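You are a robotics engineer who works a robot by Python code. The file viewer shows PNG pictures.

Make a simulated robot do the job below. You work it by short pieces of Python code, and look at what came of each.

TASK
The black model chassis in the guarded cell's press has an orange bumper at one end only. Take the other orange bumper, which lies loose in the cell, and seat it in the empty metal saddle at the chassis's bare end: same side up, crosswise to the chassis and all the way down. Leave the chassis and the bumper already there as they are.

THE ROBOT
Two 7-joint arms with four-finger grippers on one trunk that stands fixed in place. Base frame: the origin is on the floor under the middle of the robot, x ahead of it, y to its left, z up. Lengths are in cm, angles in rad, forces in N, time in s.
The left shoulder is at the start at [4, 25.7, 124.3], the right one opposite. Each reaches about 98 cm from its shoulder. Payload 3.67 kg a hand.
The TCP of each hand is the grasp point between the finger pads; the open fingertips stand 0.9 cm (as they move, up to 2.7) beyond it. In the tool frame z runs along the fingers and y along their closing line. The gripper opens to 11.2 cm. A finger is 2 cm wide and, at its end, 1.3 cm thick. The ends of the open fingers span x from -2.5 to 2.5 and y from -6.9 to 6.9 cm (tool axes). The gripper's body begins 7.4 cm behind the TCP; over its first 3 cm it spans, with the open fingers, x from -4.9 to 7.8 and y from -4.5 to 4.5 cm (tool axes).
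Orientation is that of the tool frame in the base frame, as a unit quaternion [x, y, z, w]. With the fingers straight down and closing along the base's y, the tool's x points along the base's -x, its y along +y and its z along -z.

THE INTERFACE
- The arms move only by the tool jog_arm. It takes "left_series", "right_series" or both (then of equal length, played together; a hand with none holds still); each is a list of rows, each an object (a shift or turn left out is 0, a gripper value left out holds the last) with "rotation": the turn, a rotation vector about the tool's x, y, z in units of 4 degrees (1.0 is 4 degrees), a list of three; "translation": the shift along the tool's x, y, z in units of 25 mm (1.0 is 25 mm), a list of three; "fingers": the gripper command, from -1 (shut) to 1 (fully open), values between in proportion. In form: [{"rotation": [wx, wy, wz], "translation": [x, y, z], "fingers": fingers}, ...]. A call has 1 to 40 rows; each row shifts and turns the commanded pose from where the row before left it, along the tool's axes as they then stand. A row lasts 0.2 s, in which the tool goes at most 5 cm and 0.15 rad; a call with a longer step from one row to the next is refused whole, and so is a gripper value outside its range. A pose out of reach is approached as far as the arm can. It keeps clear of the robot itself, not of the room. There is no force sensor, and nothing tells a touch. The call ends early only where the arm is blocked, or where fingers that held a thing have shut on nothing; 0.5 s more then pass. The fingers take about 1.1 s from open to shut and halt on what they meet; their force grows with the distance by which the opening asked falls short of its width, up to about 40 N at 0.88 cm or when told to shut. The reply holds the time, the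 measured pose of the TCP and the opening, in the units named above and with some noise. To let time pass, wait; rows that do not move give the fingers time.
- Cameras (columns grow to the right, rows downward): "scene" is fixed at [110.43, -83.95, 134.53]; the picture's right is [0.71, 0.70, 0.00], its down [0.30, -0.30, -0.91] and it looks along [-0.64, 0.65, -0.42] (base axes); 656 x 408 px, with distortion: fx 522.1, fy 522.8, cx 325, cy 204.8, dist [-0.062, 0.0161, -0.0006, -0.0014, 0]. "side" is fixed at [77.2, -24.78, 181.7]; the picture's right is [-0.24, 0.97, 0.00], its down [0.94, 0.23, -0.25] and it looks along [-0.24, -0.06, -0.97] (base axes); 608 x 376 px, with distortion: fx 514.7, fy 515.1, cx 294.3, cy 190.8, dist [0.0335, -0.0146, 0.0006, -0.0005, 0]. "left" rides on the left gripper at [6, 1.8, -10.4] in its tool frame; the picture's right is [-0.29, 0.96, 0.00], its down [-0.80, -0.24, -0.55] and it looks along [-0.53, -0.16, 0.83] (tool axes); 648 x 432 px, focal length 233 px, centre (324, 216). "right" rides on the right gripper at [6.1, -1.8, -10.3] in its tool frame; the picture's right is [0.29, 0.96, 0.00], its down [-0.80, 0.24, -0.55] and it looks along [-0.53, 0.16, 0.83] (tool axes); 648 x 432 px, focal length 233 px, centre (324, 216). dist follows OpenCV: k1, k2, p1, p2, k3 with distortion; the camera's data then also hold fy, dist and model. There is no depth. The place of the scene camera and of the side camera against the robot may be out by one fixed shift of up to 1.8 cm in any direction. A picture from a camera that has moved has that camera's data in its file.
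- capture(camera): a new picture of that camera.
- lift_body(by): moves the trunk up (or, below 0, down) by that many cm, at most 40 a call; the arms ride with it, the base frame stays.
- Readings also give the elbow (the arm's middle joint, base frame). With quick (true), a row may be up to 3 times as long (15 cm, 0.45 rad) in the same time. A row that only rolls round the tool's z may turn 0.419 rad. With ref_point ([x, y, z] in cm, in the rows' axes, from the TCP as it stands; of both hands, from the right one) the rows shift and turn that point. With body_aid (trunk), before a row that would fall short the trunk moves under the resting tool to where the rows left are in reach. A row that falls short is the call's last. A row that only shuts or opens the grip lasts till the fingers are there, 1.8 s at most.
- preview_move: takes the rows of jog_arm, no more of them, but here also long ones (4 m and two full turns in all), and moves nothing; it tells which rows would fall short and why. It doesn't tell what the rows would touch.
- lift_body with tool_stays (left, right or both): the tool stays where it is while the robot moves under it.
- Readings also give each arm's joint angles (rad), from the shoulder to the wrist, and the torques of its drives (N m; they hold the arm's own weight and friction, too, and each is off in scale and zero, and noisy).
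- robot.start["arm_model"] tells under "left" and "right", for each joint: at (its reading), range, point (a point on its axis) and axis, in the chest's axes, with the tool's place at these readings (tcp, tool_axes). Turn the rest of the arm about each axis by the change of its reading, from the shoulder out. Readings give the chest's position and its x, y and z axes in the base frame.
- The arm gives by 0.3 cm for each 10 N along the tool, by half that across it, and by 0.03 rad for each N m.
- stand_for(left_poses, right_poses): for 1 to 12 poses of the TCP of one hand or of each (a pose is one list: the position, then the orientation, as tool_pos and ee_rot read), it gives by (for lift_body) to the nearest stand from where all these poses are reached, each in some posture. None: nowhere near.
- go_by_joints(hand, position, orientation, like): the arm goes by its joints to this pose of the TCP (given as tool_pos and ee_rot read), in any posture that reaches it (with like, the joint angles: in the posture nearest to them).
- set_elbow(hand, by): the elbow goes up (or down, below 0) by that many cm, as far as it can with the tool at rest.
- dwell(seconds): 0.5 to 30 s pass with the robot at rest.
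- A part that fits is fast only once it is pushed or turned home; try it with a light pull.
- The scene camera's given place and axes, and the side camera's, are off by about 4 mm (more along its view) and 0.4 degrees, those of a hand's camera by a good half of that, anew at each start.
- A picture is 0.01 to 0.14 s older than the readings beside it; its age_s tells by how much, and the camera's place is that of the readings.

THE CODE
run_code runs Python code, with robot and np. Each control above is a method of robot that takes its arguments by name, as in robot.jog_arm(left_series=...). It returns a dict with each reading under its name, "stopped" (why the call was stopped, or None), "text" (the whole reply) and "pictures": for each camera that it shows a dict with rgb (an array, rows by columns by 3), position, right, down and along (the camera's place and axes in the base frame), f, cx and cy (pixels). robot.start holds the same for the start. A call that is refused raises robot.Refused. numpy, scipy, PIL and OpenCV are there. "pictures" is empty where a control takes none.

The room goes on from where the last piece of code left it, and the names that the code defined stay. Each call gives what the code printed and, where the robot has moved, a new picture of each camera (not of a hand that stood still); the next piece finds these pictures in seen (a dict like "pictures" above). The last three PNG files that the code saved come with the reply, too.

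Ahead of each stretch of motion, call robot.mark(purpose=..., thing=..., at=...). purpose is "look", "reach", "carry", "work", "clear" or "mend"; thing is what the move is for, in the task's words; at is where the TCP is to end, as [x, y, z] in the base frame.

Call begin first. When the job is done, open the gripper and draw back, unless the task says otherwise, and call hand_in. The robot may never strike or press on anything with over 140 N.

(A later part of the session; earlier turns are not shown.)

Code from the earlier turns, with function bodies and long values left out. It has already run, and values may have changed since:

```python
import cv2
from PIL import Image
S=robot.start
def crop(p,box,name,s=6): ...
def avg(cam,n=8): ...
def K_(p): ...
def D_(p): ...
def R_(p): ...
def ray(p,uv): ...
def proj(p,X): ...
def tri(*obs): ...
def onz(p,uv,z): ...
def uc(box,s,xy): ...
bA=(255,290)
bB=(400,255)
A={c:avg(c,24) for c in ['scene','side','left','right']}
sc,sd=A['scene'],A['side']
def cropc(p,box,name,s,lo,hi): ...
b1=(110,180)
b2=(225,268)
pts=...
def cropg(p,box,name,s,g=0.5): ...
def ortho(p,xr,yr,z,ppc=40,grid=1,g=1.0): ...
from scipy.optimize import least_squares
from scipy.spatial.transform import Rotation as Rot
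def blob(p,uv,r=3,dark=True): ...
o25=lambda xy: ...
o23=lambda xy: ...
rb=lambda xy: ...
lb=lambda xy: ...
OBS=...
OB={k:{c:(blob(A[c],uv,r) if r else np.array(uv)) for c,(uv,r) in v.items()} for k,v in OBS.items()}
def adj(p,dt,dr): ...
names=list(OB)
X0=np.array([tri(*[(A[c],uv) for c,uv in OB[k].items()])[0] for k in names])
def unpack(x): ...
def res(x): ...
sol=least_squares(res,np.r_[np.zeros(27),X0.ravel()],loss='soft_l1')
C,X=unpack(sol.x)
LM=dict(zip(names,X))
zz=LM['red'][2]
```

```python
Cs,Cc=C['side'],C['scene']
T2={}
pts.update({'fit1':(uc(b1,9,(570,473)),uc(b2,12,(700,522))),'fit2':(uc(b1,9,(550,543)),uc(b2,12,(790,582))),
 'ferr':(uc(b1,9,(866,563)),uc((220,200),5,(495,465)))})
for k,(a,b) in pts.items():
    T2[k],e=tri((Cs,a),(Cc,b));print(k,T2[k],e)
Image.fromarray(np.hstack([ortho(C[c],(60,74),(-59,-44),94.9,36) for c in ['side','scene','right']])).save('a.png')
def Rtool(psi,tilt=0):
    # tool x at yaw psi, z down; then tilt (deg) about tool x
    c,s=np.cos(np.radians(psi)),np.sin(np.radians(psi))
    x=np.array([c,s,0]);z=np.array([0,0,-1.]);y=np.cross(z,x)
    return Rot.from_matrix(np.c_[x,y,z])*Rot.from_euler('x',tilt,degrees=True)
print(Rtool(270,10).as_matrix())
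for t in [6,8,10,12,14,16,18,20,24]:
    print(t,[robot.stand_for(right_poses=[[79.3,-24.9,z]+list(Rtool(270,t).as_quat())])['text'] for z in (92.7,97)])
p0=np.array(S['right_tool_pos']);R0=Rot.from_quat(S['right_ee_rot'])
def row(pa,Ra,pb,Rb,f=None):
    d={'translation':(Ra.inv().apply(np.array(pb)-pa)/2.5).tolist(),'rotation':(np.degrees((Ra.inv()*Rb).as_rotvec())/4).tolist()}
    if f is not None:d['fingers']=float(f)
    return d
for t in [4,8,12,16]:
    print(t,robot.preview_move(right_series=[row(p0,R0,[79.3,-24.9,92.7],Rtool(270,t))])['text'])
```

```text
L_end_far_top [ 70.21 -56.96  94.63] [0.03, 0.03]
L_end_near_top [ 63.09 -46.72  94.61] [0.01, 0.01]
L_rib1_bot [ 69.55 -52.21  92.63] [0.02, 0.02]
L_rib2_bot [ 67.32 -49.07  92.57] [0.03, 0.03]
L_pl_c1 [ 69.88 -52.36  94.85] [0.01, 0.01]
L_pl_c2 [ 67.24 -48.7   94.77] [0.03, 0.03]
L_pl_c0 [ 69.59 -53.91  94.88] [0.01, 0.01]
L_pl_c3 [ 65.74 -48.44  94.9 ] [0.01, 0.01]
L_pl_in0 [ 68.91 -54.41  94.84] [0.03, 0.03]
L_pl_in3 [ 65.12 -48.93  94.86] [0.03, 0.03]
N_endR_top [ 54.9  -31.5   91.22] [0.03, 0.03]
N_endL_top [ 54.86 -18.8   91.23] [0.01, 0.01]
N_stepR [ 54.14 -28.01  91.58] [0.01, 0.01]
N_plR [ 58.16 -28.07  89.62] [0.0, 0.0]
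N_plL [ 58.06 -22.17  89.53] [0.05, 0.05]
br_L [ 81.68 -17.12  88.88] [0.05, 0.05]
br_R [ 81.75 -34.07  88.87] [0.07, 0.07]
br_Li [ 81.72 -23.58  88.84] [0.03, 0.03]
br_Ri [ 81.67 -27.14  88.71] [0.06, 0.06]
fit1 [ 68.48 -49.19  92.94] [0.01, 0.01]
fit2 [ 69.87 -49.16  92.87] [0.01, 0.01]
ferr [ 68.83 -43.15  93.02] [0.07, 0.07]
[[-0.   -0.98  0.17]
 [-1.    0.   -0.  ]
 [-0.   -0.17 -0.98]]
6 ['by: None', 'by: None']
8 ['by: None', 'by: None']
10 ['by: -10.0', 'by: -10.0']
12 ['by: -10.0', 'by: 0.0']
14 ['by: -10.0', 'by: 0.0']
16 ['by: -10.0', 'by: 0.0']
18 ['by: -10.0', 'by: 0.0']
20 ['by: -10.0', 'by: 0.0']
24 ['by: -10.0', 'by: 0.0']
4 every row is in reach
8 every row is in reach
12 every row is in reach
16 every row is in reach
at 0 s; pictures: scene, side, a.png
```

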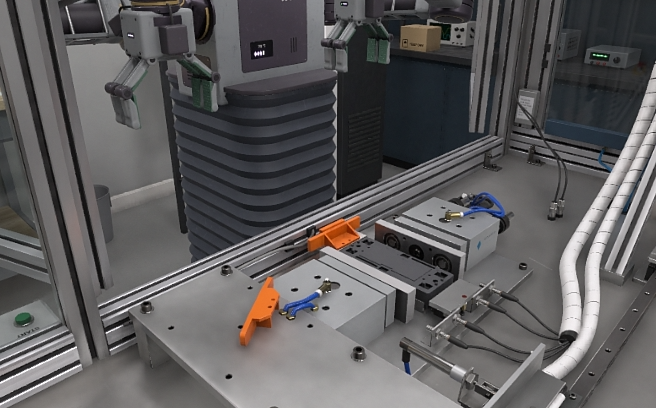

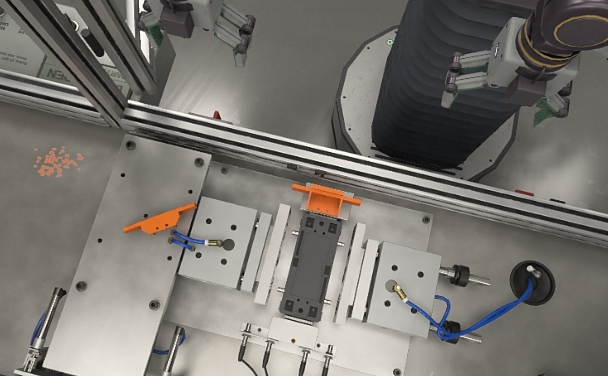

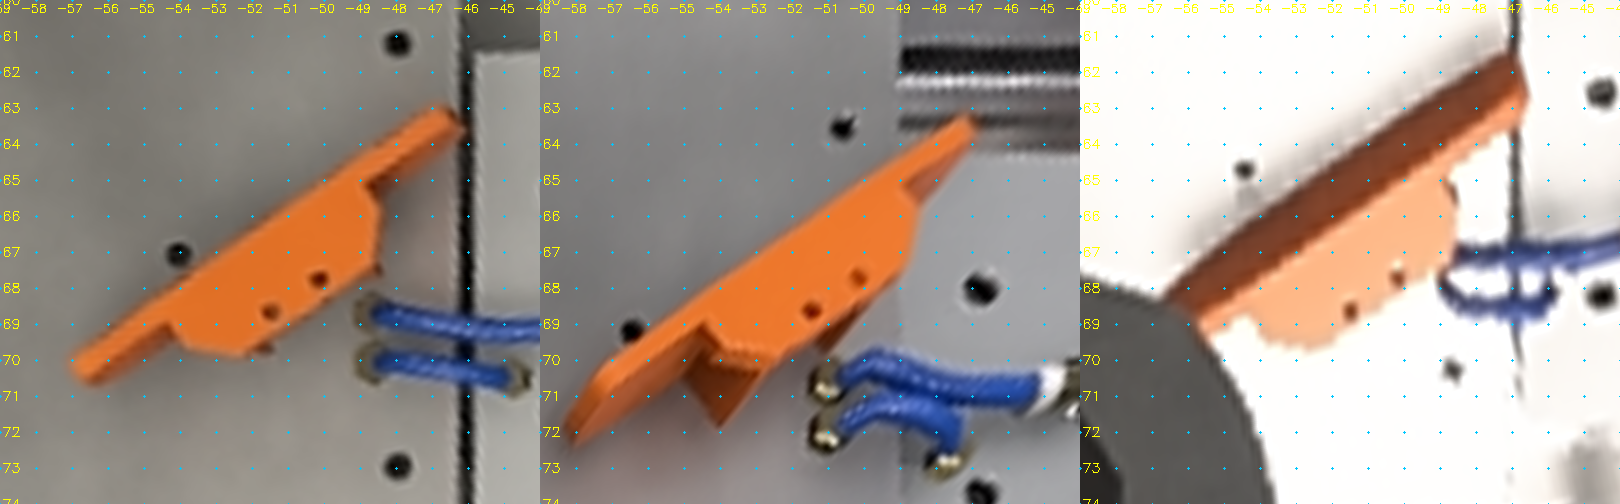

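```python
for t in [0,2,3,4,6]:
  for z in [93,96]:
    print(t,z,robot.preview_move(right_series=[row(p0,R0,[79.65,-24.9,z],Rtool(270,t))])['text'])
AM=S['arm_model']['right']
def fk(q):
    Tm=np.eye(4);pts_=[]
    for a,p,ax,qq in zip(AM['at'],AM['point'],AM['axis'],q):
        pts_.append((Tm@np.r_[p,1])[:3])
        R=Rot.from_rotvec(np.array(ax)/np.linalg.norm(ax)*(qq-a)).as_matrix();M=np.eye(4);M[:3,:3]=R;M[:3,3]=np.array(p)-R@p
        Tm=Tm@M
    return np.array(pts_),(Tm@np.r_[AM['tcp'],1])[:3]
for e in [0.035,0.1,0.2,0.3,0.4,0.5,0.6,0.8]:
    q=list(AM['at']);q[3]=e;pp,_=fk(q);print(e,np.linalg.norm(pp[5]-pp[1]))
# bumper outline fit in side ortho
o=ortho(Cs,(60,74),(-59,-44),94.88,40,grid=0).astype(float)
m=(o[...,0]-o[...,2])>95
ii,jj=np.nonzero(m);Pm=np.c_[60+ii/40,-59+jj/40]
u=T2['L_end_near_top'][:2]-T2['L_end_far_top'][:2];u/=np.linalg.norm(u);n=np.array([u[1],-u[0]])
c0=(T2['L_end_near_top'][:2]+T2['L_end_far_top'][:2])/2
U=(Pm-c0)@u;N=(Pm-c0)@n
print(np.degrees(np.arctan2(u[1],u[0])),c0,U.min(),U.max())
for a in np.arange(-6,6.1,1):
    k=abs(U-a)<0.2;print(a,round(N[k].min(),2),round(N[k].max(),2))
```

```text
0 93 right hand would fall short: row 1 (row 1: the arm is stretched; short by 0.8 cm and 0.017 rad; the last pose is in reach with the trunk moved by -5.0 cm; with body_aid the robot looks for a place from which the rows are in reach)
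0 96 right hand would fall short: row 1 (row 1: the arm is stretched; short by 0.4 cm and 0.017 rad; the last pose is in reach with the trunk moved by -5.0 cm; with body_aid the robot looks for a place from which the rows are in reach)
2 93 every row is in reach
2 96 every row is in reach
3 93 every row is in reach
3 96 every row is in reach
4 93 every row is in reach
4 96 every row is in reach
6 93 every row is in reach
6 96 every row is in reach
0.035 75.21397615811293
0.1 75.34196299443146
0.2 75.38409530256754
0.3 75.23856952423455
0.4 74.905753840794
0.5 74.386490409046
0.6 73.68209354405528
0.8 71.72549970400641
124.81734862714448 [ 66.65 -51.84] -6.275020139585373 6.345513625359036
-6.0 -0.26 0.65
-5.0 -0.25 0.73
-4.0 -0.31 0.71
-3.0 -0.3 1.83
-2.0 -0.32 2.43
-1.0 -0.32 2.43
0.0 -0.31 2.46
1.0 -0.33 2.45
2.0 -0.3 2.5
3.0 -0.31 1.81
4.0 -0.3 0.63
5.0 -0.26 0.75
6.0 -0.23 0.7
at 0 s; pictures: scene, side
```

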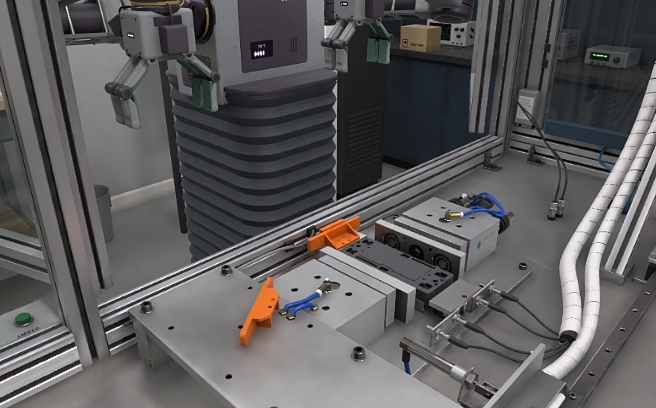

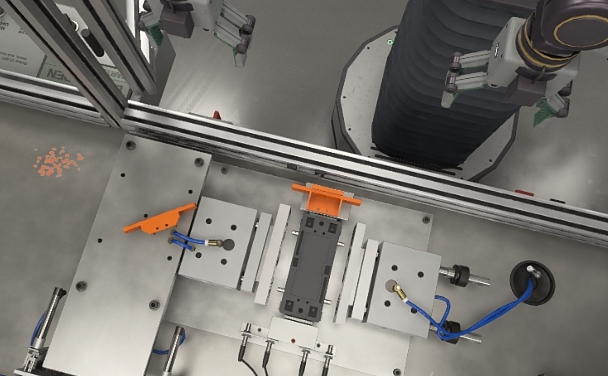

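```python
print('post',onz(Cs,o25((320,255)),92),onz(Cs,o25((392,232)),95))
from math import comb
def bez(P,s):
    P=np.array(P,float);n_=len(P)-1
    return sum(comb(n_,i)*s**i*(1-s)**(n_-i)*P[i] for i in range(n_+1))
def fcmd(w): return float(np.clip(2*w/11.2-1,-1,1))
def prof(N,a=0.3):
    t=(np.arange(N)+0.5)/N;v=np.minimum(1,np.minimum(t,1-t)/a);return np.cumsum(v)/v.sum()
def path(pa,Ra,ctrl,Rb,N,f0=None,f1=None,rw=(0,1)):
    P=[pa]+list(ctrl);ss=np.linspace(0,1,200);Q=np.array([bez(P,s) for s in ss])
    Ls=np.r_[0,np.cumsum(np.linalg.norm(np.diff(Q,axis=0),axis=1))];Ls=Ls/max(Ls[-1],1e-9) if Ls[-1]>1e-6 else ss
    rv=(Ra.inv()*Rb).as_rotvec();rows=[];p,R=np.array(pa,float),Ra
    i0,i1=int(round(rw[0]*N)),int(round(rw[1]*N));rs=np.r_[np.zeros(i0),prof(i1-i0,0.25),np.ones(N-i1)]
    for s,r in zip(prof(N),rs):
        p2=bez(P,np.interp(s,Ls,ss));R2=Ra*Rot.from_rotvec(rv*r)
        rows.append(row(p,R,p2,R2,None if f1 is None else f0+(f1-f0)*s));p,R=p2,R2
    return rows
def show(r):
    R=Rot.from_quat(r['right_ee_rot']).as_matrix()
    print('stopped',r['stopped'],'t',r['clock'],'pos',r['right_tool_pos'],'psi',round(np.degrees(np.arctan2(R[1,0],R[0,0])),2),'z',np.round(R[:,2],4).tolist(),'open',r['right_opening'])
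    print('q',r['right_joint angles'],'tau',r['right_joint torques'],'elbow',r['right_elbow'],'chest',r['chest position'])
bc=c0+n*1.07
pre=np.r_[bc,101.5];Rg=Rtool(124.8)
rows=path(p0,R0,[[63,-50.6,110],pre],Rg,13,1.0,fcmd(5.0))
print(max(np.linalg.norm(r['translation'])*2.5 for r in rows),max(np.linalg.norm(r['rotation'])*4/57.3 for r in rows))
pv=robot.preview_move(right_series=rows)['text'];print(pv)
if pv.startswith('every'):
    robot.mark(purpose='reach',thing='the loose orange bumper',at=[float(bc[0]),float(bc[1]),96.6])
    r=robot.jog_arm(right_series=rows);show(r);cmd=(pre,Rg)
```

```text
post [ 47.06 -64.87  92.  ] [ 45.12 -59.11  95.  ]
3.165571333840264 0.09881581019171164
every row is in reach
stopped None t 3.8 pos [67.16, -51.35, 101.72] psi 124.82 z [0.0026, -0.0036, -1.0] open 5.04
q [1.152, 0.874, -0.822, 1.105, 1.129, -1.799, 1.038] tau [26.31, 6.49, 10.8, 3.65, 0.04, -0.05, 0.02] elbow [27.25, -51.5, 116.68] chest [0.56, -0.29, 124.23]
at 4 s; pictures: scene, right, side
```

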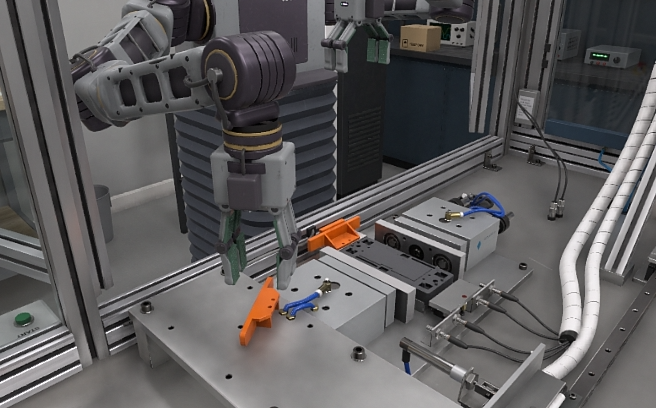

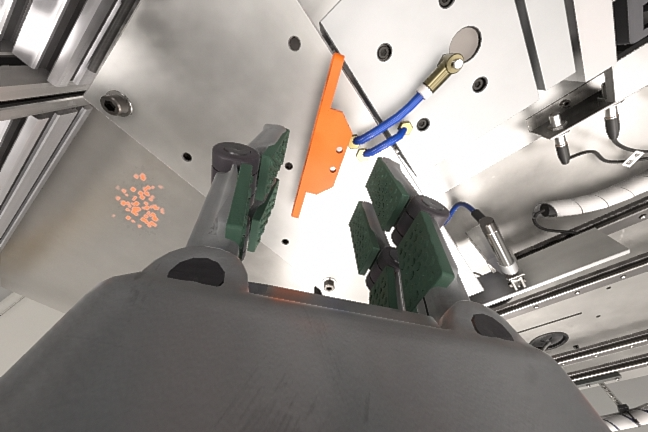

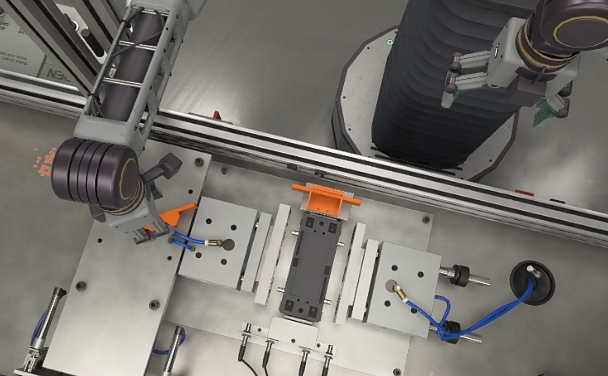

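```python
def avg(cam,n=8):
    ims=[];ps=[]
    for i in range(n):
        p=robot.capture(camera=cam)['pictures'][cam]
        ims.append(p['rgb'].astype(np.float32));ps.append(p)
    q=dict(p); q['rgb']=np.clip(np.mean(ims,0)+0.5,0,255).astype(np.uint8)
    for k in ['position','right','down','along']:q[k]=np.mean([x[k] for x in ps],0)
    q['sd']=np.std([x['position'] for x in ps],0)
    return q
B={c:avg(c,12) for c in ['scene','side','right']}
print(B['right']['position'],B['right']['sd'],robot.capture(camera='right').keys())
crop(B['right'],(240,20,500,260),'a.png',5)
crop(B['scene'],(205,220,335,355),'b.png',8)
crop(B['right'],(490,0,648,180),'c.png',6)
```

```text
[ 62.08 -47.42 112.15] [0. 0. 0.] dict_keys(['stopped', 'text', 'taken', 'pictures'])
at 4 s; pictures: a.png, b.png, c.png
```

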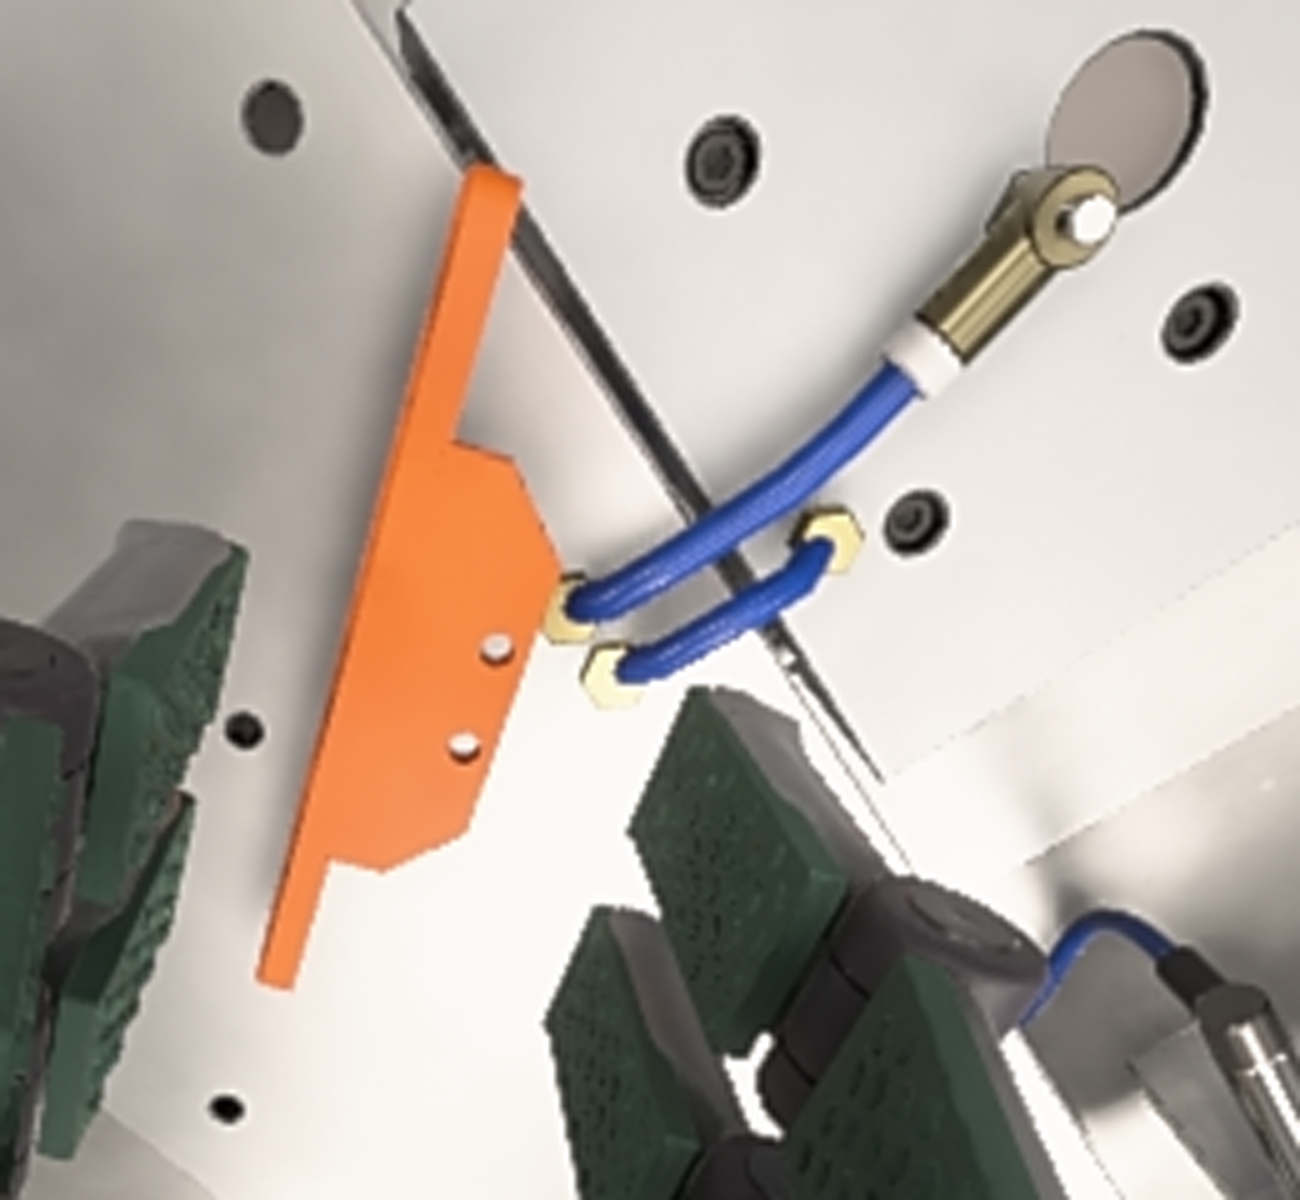

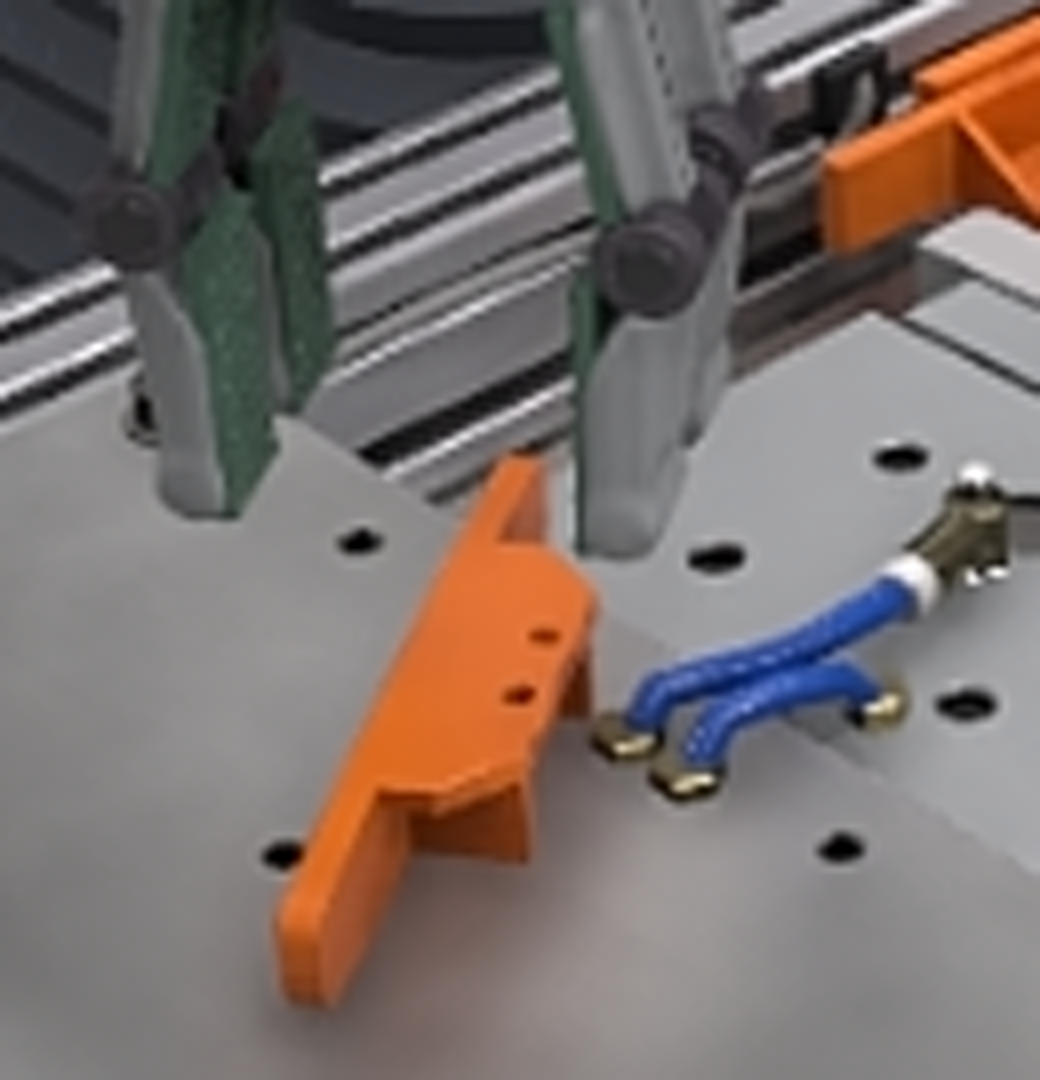

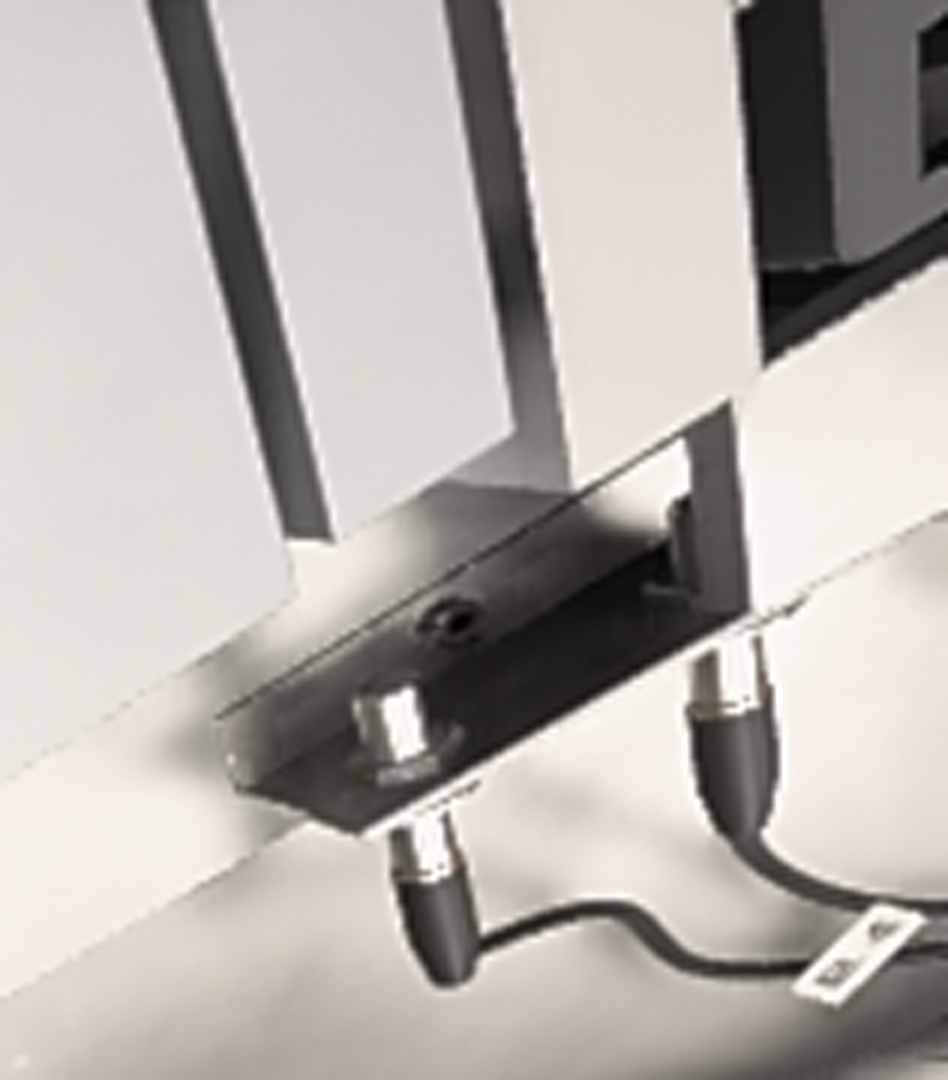

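```python
V={'side':A['side'],'scene':A['scene'],'left':A['left'],'right':A['right'],'r1':B['right']}
ra=lambda xy:np.array(uc((240,20),5,xy)); sb=lambda xy:np.array(uc((205,220),8,xy))
OB.pop('d2',None)
for k,xy in {'ph1':(273,117),'ph2':(243,730),'c1':(723,161),'c3':(1200,322),'c4':(916,522),'bh1':(463,748),'bh2':(497,650)}.items():OB[k]['r1']=ra(xy)
OB['bh1'].pop('right',None);OB['bh2'].pop('right',None)
OB['bh1']['scene']=sb((519,694));OB['bh2']['scene']=sb((544,635))
OB['bh1']['side']=np.array(uc(b1,9,(427,435)));OB['bh2']['side']=np.array(uc(b1,9,(510,405)))
OB['ph4']={'r1':ra((226,1108)),'side':blob(A['side'],o25((249,601)),4),'scene':blob(A['scene'],o25((572,941)),5)}
OB['tipA']={'r1':ra((543,1022)),'scene':sb((580,553))}
OB['tipB']={'r1':ra((248,548)),'scene':sb((335,362))}
def camadj(p,d):
    R=R_(p);return adj(p,R.T@d[:3],R.T@d[3:])
def BA():
    names=list(OB);hv=[k for k in V if k not in('side','scene')]
    X0=np.array([tri(*[(V[c],uv) for c,uv in OB[k].items()])[0] for k in names]);m=27+6*len(hv)
    def unpack(x):
        C={}
        for i,c in enumerate(['side','scene']):
            d=x[3+6*i:9+6*i];C[c]=adj(V[c],d[:3]+x[:3],d[3:])
        for j,c in enumerate(hv):
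            C[c]=camadj(V[c],(x[15:21] if c[0]=='l' else x[21:27])+x[27+6*j:33+6*j])
        return C,x[m:].reshape(-1,3)
    def res(x):
        C,X=unpack(x);r=[x[:3]/1.0]
        for i in range(4):
            d=x[3+6*i:9+6*i];r+=[d[:3]/(0.3 if i<2 else 0.17),d[3:]/np.radians(0.3 if i<2 else 0.2)]
        for j in range(len(hv)):
            d=x[27+6*j:33+6*j];r+=[d[:3]/0.04,d[3:]/0.0015]
        for k,Xk in zip(names,X):
            for c,uv in OB[k].items(): r.append((proj(C[c],Xk)[0]-uv)/(0.8 if k.startswith('tip') else 0.25))
        return np.concatenate(r)
    sol=least_squares(res,np.r_[np.zeros(m),X0.ravel()],loss='soft_l1')
    C,X=unpack(sol.x);return C,dict(zip(names,X)),sol
C,LM,sol=BA();print(sol.cost,sol.x[:3]);print(sol.x[3:27].reshape(4,6)*[1,1,1,57.3,57.3,57.3])
for k,x in LM.items():print(k,x)
pc=np.array(r['right_tool_pos']);Rc=Rot.from_quat(r['right_ee_rot'])
print('tips in tool',Rc.inv().apply(LM['tipA']-pc),Rc.inv().apply(LM['tipB']-pc))
zt=(LM['bh1'][2]+LM['bh2'][2])/2
for nm,xy in {'in3':(455,440),'c3':(514,457),'c2':(561,570),'c1':(467,832),'c0':(384,872),'in0':(330,861),'back_a':(403,430),'back_b':(296,855),'end_n':(492,200),'end_f':(275,984)}.items():
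    w=onz(C['r1'],ra(xy),zt);print(nm,w,Rg.inv().apply(w-np.r_[bc,zt]))
print('hose',tri((C['r1'],ra((640,590))),(C['scene'],sb((690,675)))),tri((C['r1'],ra((670,652))),(C['scene'],sb((755,705)))))
```

```text
77.00959986990512 [-0.06 -0.39 -0.78]
[[ 0.1  -0.08 -0.07  0.14 -0.35  0.2 ]
 [-0.11  0.04  0.01  0.08  0.1  -0.17]
 [-0.08 -0.09 -0.09  0.05 -0.09  0.01]
 [ 0.26  0.09  0.06 -0.07 -0.04  0.04]]
red [ 80.64 -24.58  89.3 ]
big1 [ 75.34 -24.59  89.72]
big2 [ 59.74 -24.56  89.76]
h1 [ 73.75 -25.42  89.82]
h2 [ 73.74 -23.76  89.75]
bh1 [ 68.26 -51.19  95.26]
bh2 [ 67.35 -49.88  95.25]
ph1 [ 60.44 -48.3   92.94]
ph2 [ 66.42 -54.48  93.01]
ph3 [ 72.4  -48.3   92.95]
c1 [ 64.63 -43.79  92.45]
c2 [ 64.63 -39.28  92.44]
c3 [ 70.71 -39.28  92.44]
c4 [ 70.7  -43.79  92.46]
d1 [ 64.67 -10.78  92.43]
d3 [ 70.75 -10.78  92.43]
ph4 [ 72.4  -60.69  92.96]
tipA [ 70.66 -51.81  99.3 ]
tipB [ 63.63 -50.74  99.06]
tips in tool [-2.37  2.61  2.43] [ 2.52 -2.55  2.65]
in3 [ 64.73 -48.63  95.25] [ 3.73 -0.81  0.  ]
c3 [ 65.38 -48.14  95.25] [3.76 0.01 0.  ]
c2 [ 66.99 -48.49  95.25] [2.56 1.13 0.  ]
c1 [ 69.43 -52.02  95.25] [-1.73  1.12  0.  ]
c0 [ 69.16 -53.53  95.25] [-2.82  0.03  0.  ]
in0 [ 68.46 -54.09  95.25] [-2.88 -0.87  0.  ]
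back_a [ 64.2  -49.09  95.25] [ 3.65 -1.51  0.  ]
back_b [ 68.03 -54.45  95.25] [-2.93 -1.43  0.  ]
end_n [ 62.9  -46.66  95.25] [ 6.39 -1.19  0.  ]
end_f [ 69.69 -56.44  95.25] [-5.51 -1.2   0.  ]
hose (array([ 68.37, -47.79,  93.93]), [0.02, 0.02]) (array([ 69.62, -47.79,  93.91]), [0.21, 0.21])
at 4 s; pictures: none, as the robot has not moved
```

```python
for k in OB:
    for c,uv in OB[k].items():
        e=proj(C[c],LM[k])[0]-uv
        if np.linalg.norm(e)>0.6:print(k,c,e)
def cur(r): return np.array(r['right_tool_pos']),Rot.from_quat(r['right_ee_rot'])
g=np.array([67.15,-50.97,96.97])
pc,Rc=cur(r)
robot.mark(purpose='reach',thing='the loose orange bumper',at=g.tolist())
r=robot.jog_arm(right_series=path(pc,Rg,[g+[0,0,2],g],Rg,6,fcmd(5.0),fcmd(4.0)));show(r)
B2={c:avg(c,6) for c in ['scene','right']}
crop(B2['right'],(220,20,480,260),'a.png',4)
crop(B2['scene'],(205,235,335,355),'b.png',8)
```

```text
red side [-0.02  0.73]
red right [ 0.19 -3.21]
h1 left [ 2.65 -3.97]
h2 right [-2.36 -3.67]
ph2 right [-0.36 -1.26]
stopped None t 5.6 pos [67.17, -50.8, 97.03] psi 124.82 z [0.0, 0.0, -1.0] open 3.92
q [1.082, 0.859, -0.822, 1.093, 1.119, -1.728, 1.038] tau [25.88, 7.8, 10.78, 3.94, 0.03, -0.14, 0.05] elbow [26.77, -50.6, 114.78] chest [0.56, -0.3, 124.23]
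at 6 s; pictures: scene, right, side, a.png, b.png
```

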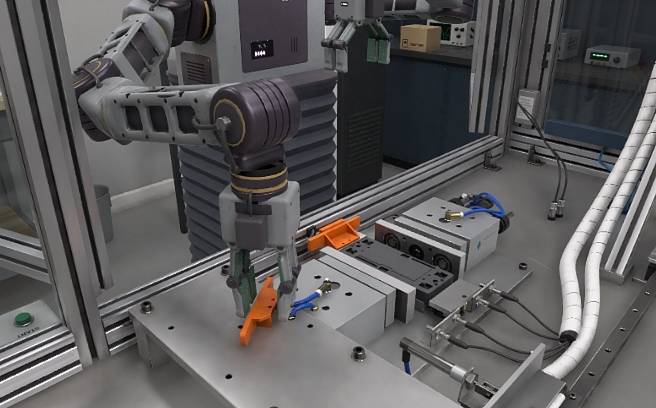

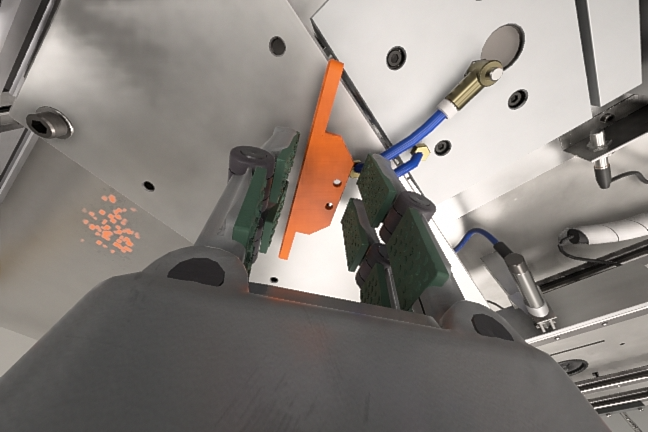

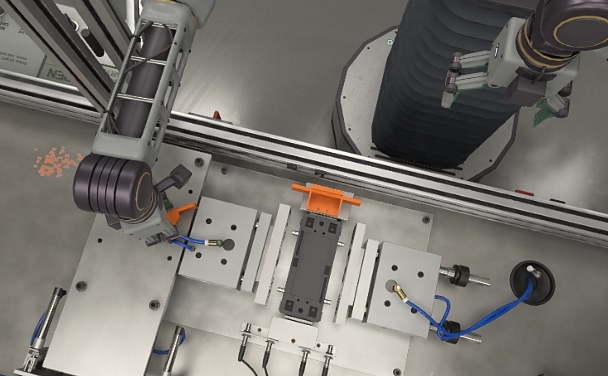

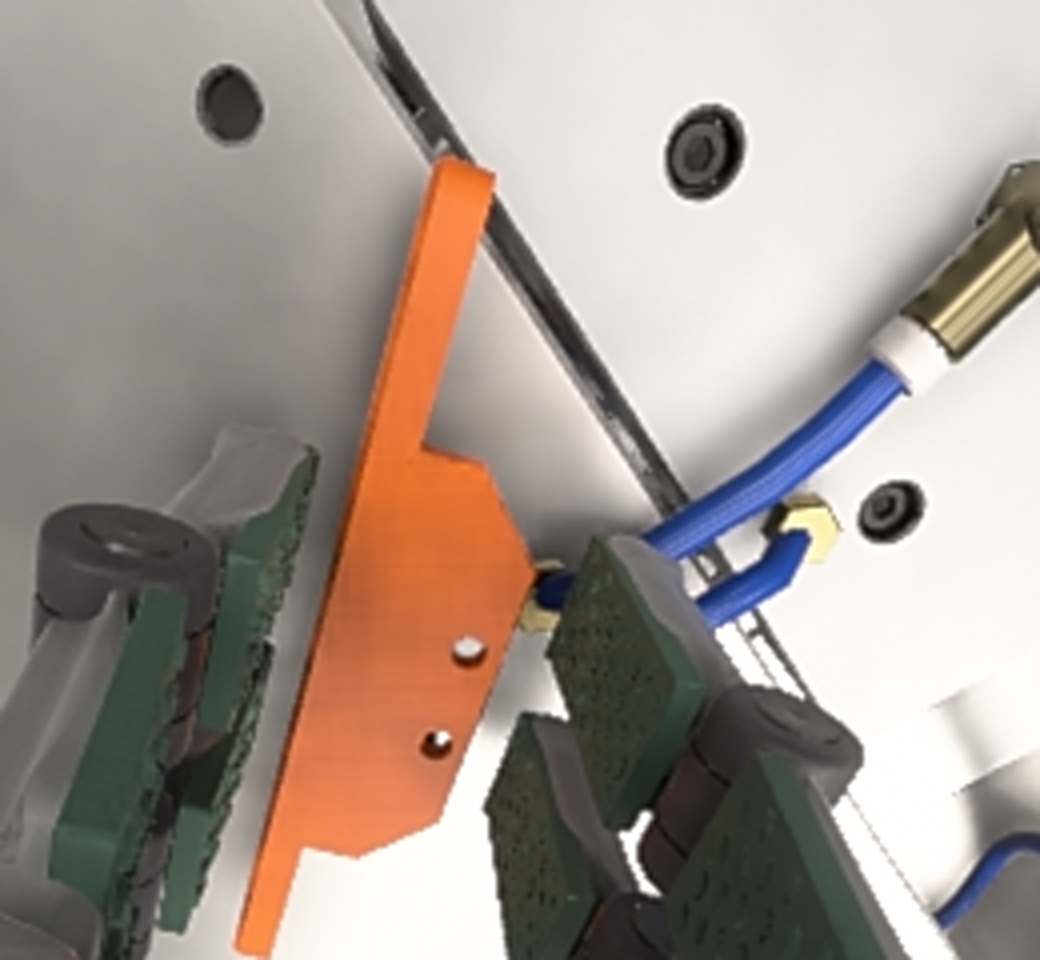

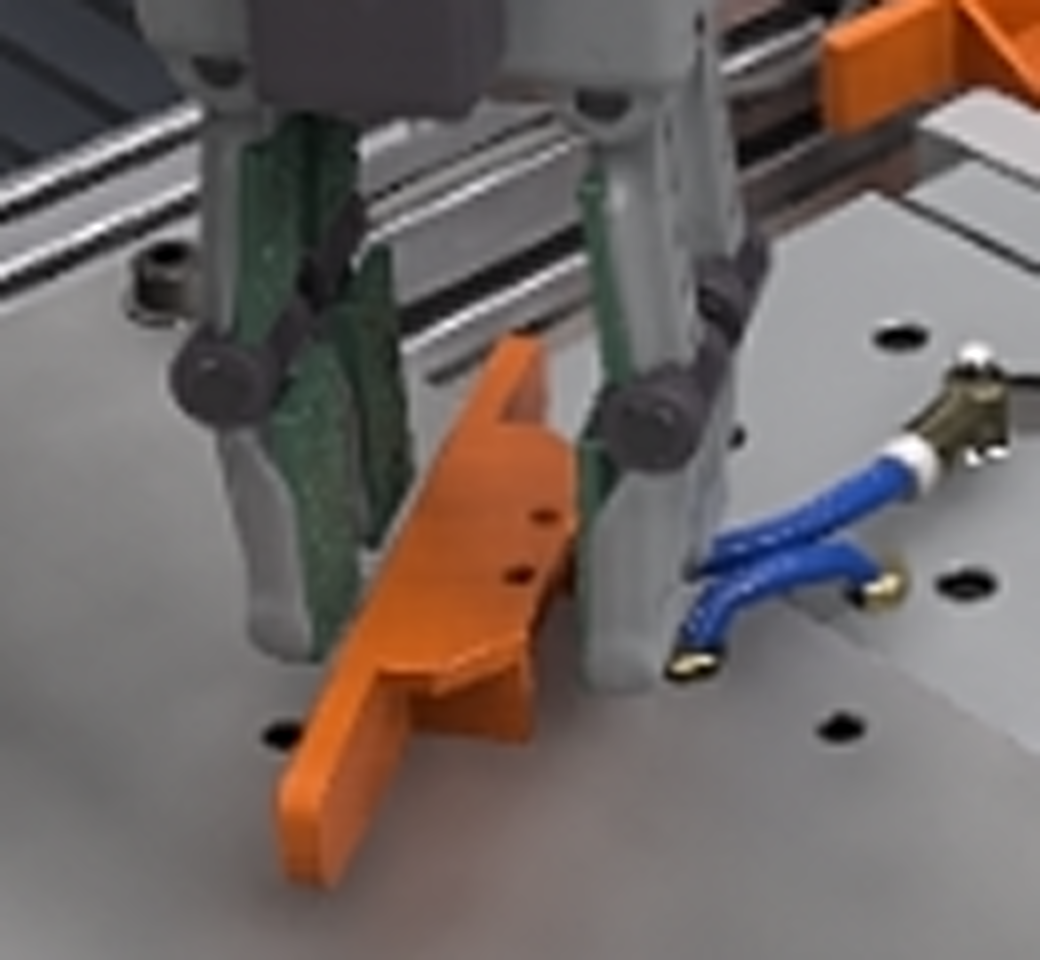

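```python
for k,c in [('red','right'),('h1','left'),('h2','right'),('ph2','right')]:OB[k].pop(c)
V['r2']=B2['right'];r2=lambda xy:np.array(uc((220,20),4,xy));s2=lambda xy:np.array(uc((205,235),8,xy))
for k,xy in {'ph1':(229,104),'c1':(706,151),'c4':(891,511),'bh1':(436,745),'bh2':(468,651)}.items():OB[k]['r2']=r2(xy)
for k,a,b in [('in3',(455,440),(423,446)),('bc3',(514,457),(484,464)),('bc2',(561,570),(535,571)),('bc1',(467,832),(440,821)),('bc0',(384,872),(358,858)),('in0',(330,861),(302,848))]:
    OB[k]={'r1':ra(a),'r2':r2(b)}
OB['in0']['scene']=sb((381,791));OB['bc1']['scene']=sb((525,753))
OB['tipC']={'r2':r2((485,808)),'scene':s2((584,688))}
C,LM,sol=BA();print(sol.cost,sol.x[:3])
for k,x in LM.items():print(k,x)
pc,Rc=cur(r)
for k in ['tipC','bh1','bh2','in3','bc3','bc2','bc1','bc0','in0','ph1']:print(k,Rc.inv().apply(LM[k]-pc))
zt=LM['bh1'][2]
for xy in [(372,440),(268,840)]:print('back',Rc.inv().apply(onz(C['r2'],r2(xy),zt)-pc))
for xy in [(320,452),(593,538),(485,808)]:print('tip',Rc.inv().apply(onz(C['r2'],r2(xy),pc[2]-2.62)-pc))
```

```text
14.393601459846721 [ 0.07 -0.36 -0.78]
red [ 80.67 -24.58  89.24]
big1 [ 75.41 -24.6   89.71]
big2 [ 59.78 -24.58  89.74]
h1 [ 73.8  -25.39  89.75]
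h2 [ 73.8  -23.8   89.71]
bh1 [ 68.32 -51.2   95.24]
bh2 [ 67.4  -49.89  95.22]
ph1 [ 60.49 -48.31  92.93]
ph2 [ 66.47 -54.5   92.98]
ph3 [ 72.46 -48.31  92.94]
c1 [ 64.69 -43.81  92.45]
c2 [ 64.69 -39.3   92.43]
c3 [ 70.78 -39.29  92.43]
c4 [ 70.77 -43.81  92.45]
d1 [ 64.72 -10.78  92.41]
d3 [ 70.8  -10.78  92.41]
ph4 [ 72.47 -60.71  92.95]
tipA [ 70.72 -51.83  99.29]
tipB [ 63.68 -50.76  99.05]
in3 [ 64.79 -48.65  95.15]
bc3 [ 65.42 -48.16  95.29]
bc2 [ 67.2  -48.54  94.68]
bc1 [ 69.51 -52.04  95.2 ]
bc0 [ 69.24 -53.54  95.22]
in0 [ 68.56 -54.16  95.13]
tipC [ 70.27 -51.63  94.35]
tipC [-2.45  2.07  2.68]
bh1 [-0.98  0.72  1.79]
bh2 [0.62 0.71 1.81]
in3 [ 3.12 -0.72  1.88]
bc3 [3.17 0.07 1.74]
bc2 [1.83 1.32 2.35]
bc1 [-2.36  1.21  1.83]
bc0 [-3.44  0.14  1.81]
in0 [-3.55 -0.77  1.9 ]
ph1 [ 5.85 -4.06  4.1 ]
back [ 3.03 -1.36  1.79]
back [-3.48 -1.34  1.79]
tip [ 2.48 -1.97  2.62]
tip [2.43 1.99 2.62]
tip [-2.41  2.05  2.62]
at 6 s; pictures: none, as the robot has not moved
```

```python
r=robot.jog_arm(right_series=[{'fingers':fcmd(2.0)}]);show(r)
B3={c:avg(c,6) for c in ['scene','right']}
crop(B3['right'],(220,20,480,260),'a.png',4)
crop(B3['scene'],(205,235,335,355),'b.png',8)
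```

```text
stopped None t 6.7 pos [67.22, -50.79, 96.95] psi 124.82 z [0.0008, -0.0027, -1.0] open 2.68
q [1.08, 0.86, -0.822, 1.094, 1.117, -1.728, 1.042] tau [26.0, 6.68, 11.03, 3.87, 0.06, -0.12, 0.08] elbow [26.77, -50.6, 114.78] chest [0.56, -0.3, 124.23]
at 7 s; pictures: scene, right, side, a.png, b.png
```

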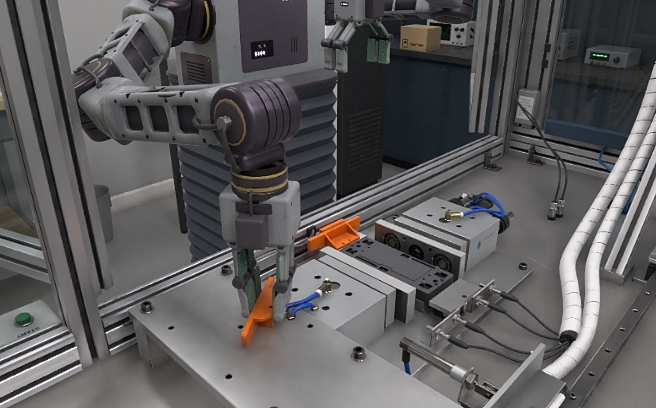

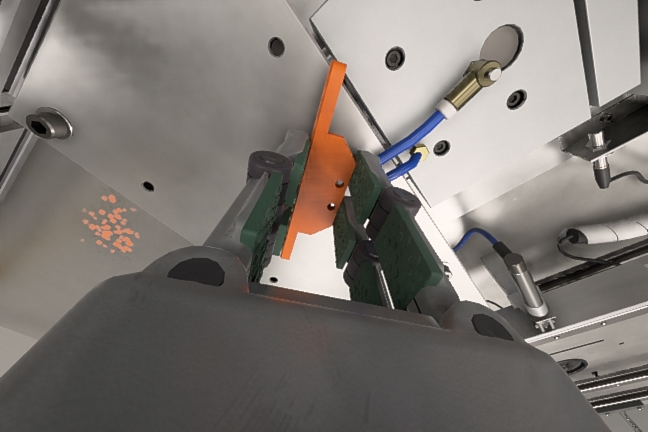

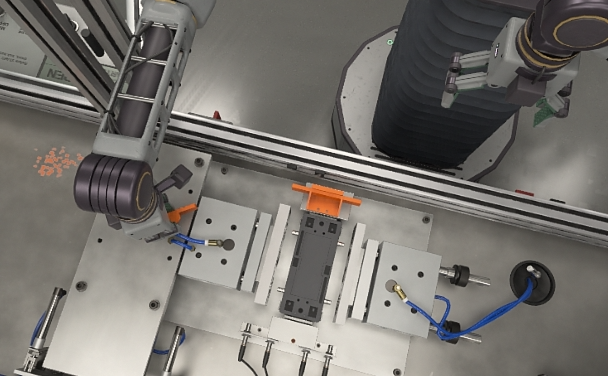

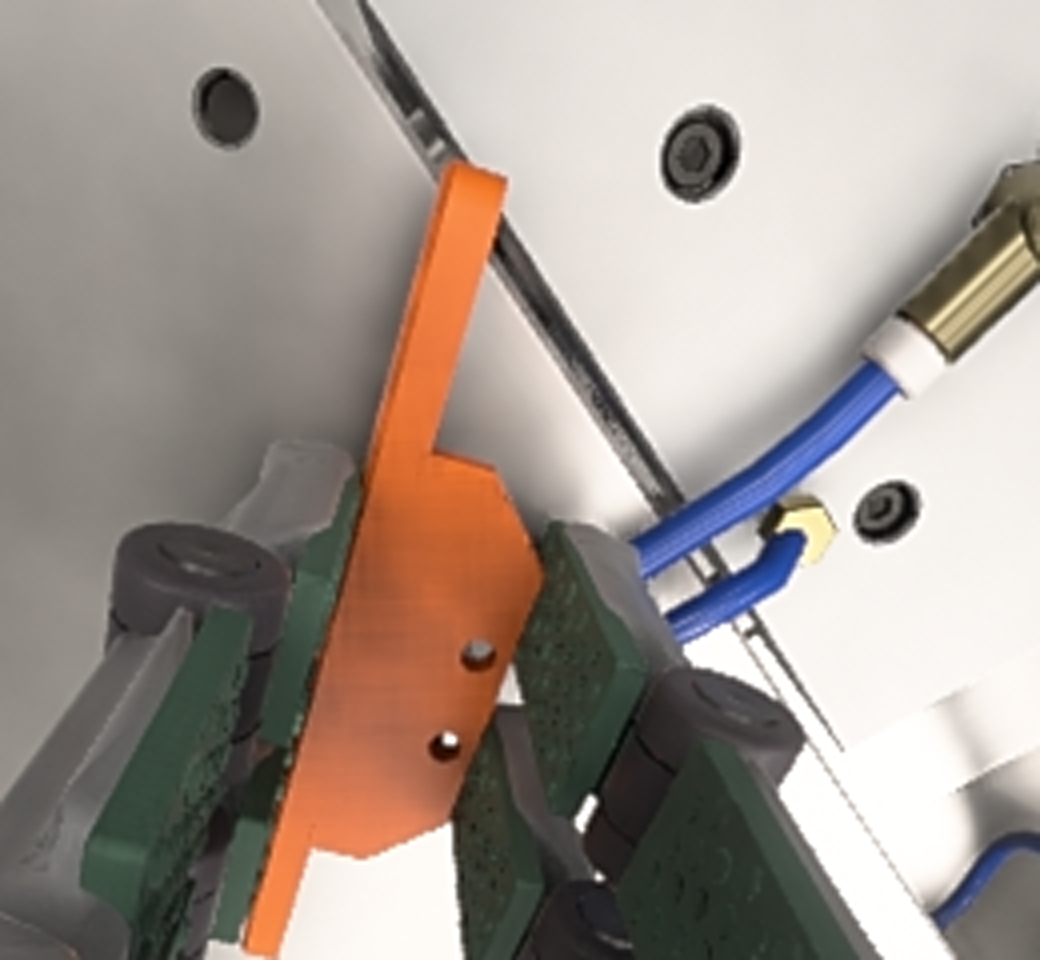

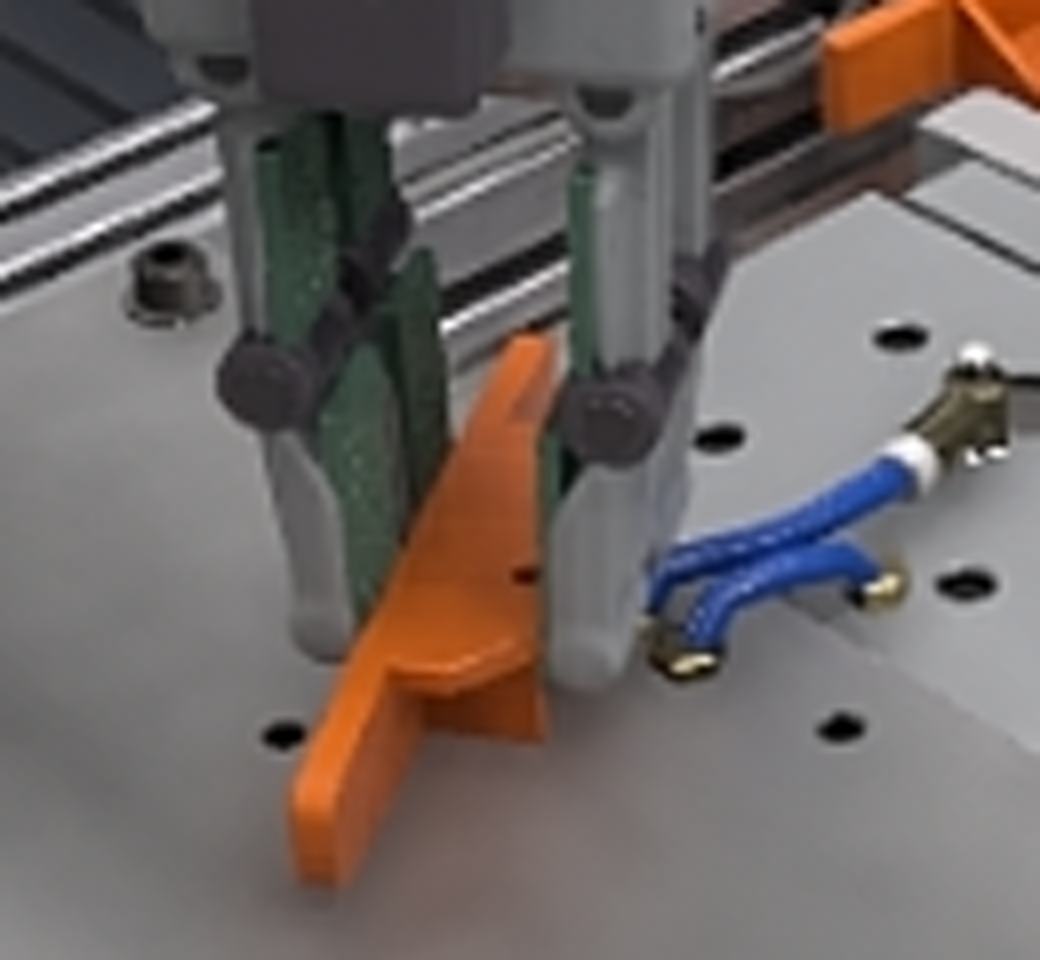

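```python
for k,(a,b) in {'pl_nearR':(uc(bA,12,(212,318)),uc(bB,10,(292,462))),'pl_nearL':(uc(bA,12,(762,455)),uc(bB,10,(597,238))),'pl_farR':(uc(bA,12,(150,568)),uc(bB,10,(505,570)))}.items():
    print(k,tri((C['side'],a),(C['scene'],b)))
pc,Rc=cur(r)
over=np.array([78.7,-24.95,97.3]);Rp=Rtool(270,3.5)
rows=path(pc,Rg,[pc+[0,0,9],over+[-0.5,0,8],over],Rp,29,rw=(0.13,0.95))
print(max(np.linalg.norm(x['translation'])*2.5 for x in rows),max(np.linalg.norm(x['rotation'])*4/57.3 for x in rows))
pv=robot.preview_move(right_series=rows+[row(over,Rp,[79.0,-24.95,93.2],Rp)])['text'];print(pv)
if pv.startswith('every'):
    robot.mark(purpose='carry',thing='the loose orange bumper, to the empty metal saddle',at=[78.9,-24.95,93.3])
    r=robot.jog_arm(right_series=rows);show(r)
    B4={c:avg(c,10) for c in ['scene','right','left','side']}
    crop(B4['right'],(180,20,480,300),'a.png',4)
    crop(B4['scene'],(390,225,520,345),'b.png',9)
    crop(B4['left'],(235,255,335,320),'c.png',10)
```

```text
pl_nearR (array([ 77.47, -29.07,  89.3 ]), [0.09, 0.09])
pl_nearL (array([ 77.48, -20.91,  89.35]), [0.02, 0.02])
pl_farR (array([ 81.04, -29.03,  89.19]), [0.06, 0.06])
1.6554807357979233 0.1407957618295277
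every row is in reach
stopped None t 13.5 pos [78.7, -24.94, 97.31] psi -90.41 z [0.0622, -0.003, -0.9981] open 2.68
q [1.361, 0.328, -1.145, 0.695, 1.148, -1.576, -1.257] tau [33.08, -0.28, 8.71, 3.08, 0.06, -0.05, 0.08] elbow [37.52, -34.23, 118.61] chest [0.69, -0.07, 124.12]
at 13 s; pictures: scene, right, side, a.png, b.png, c.png
```

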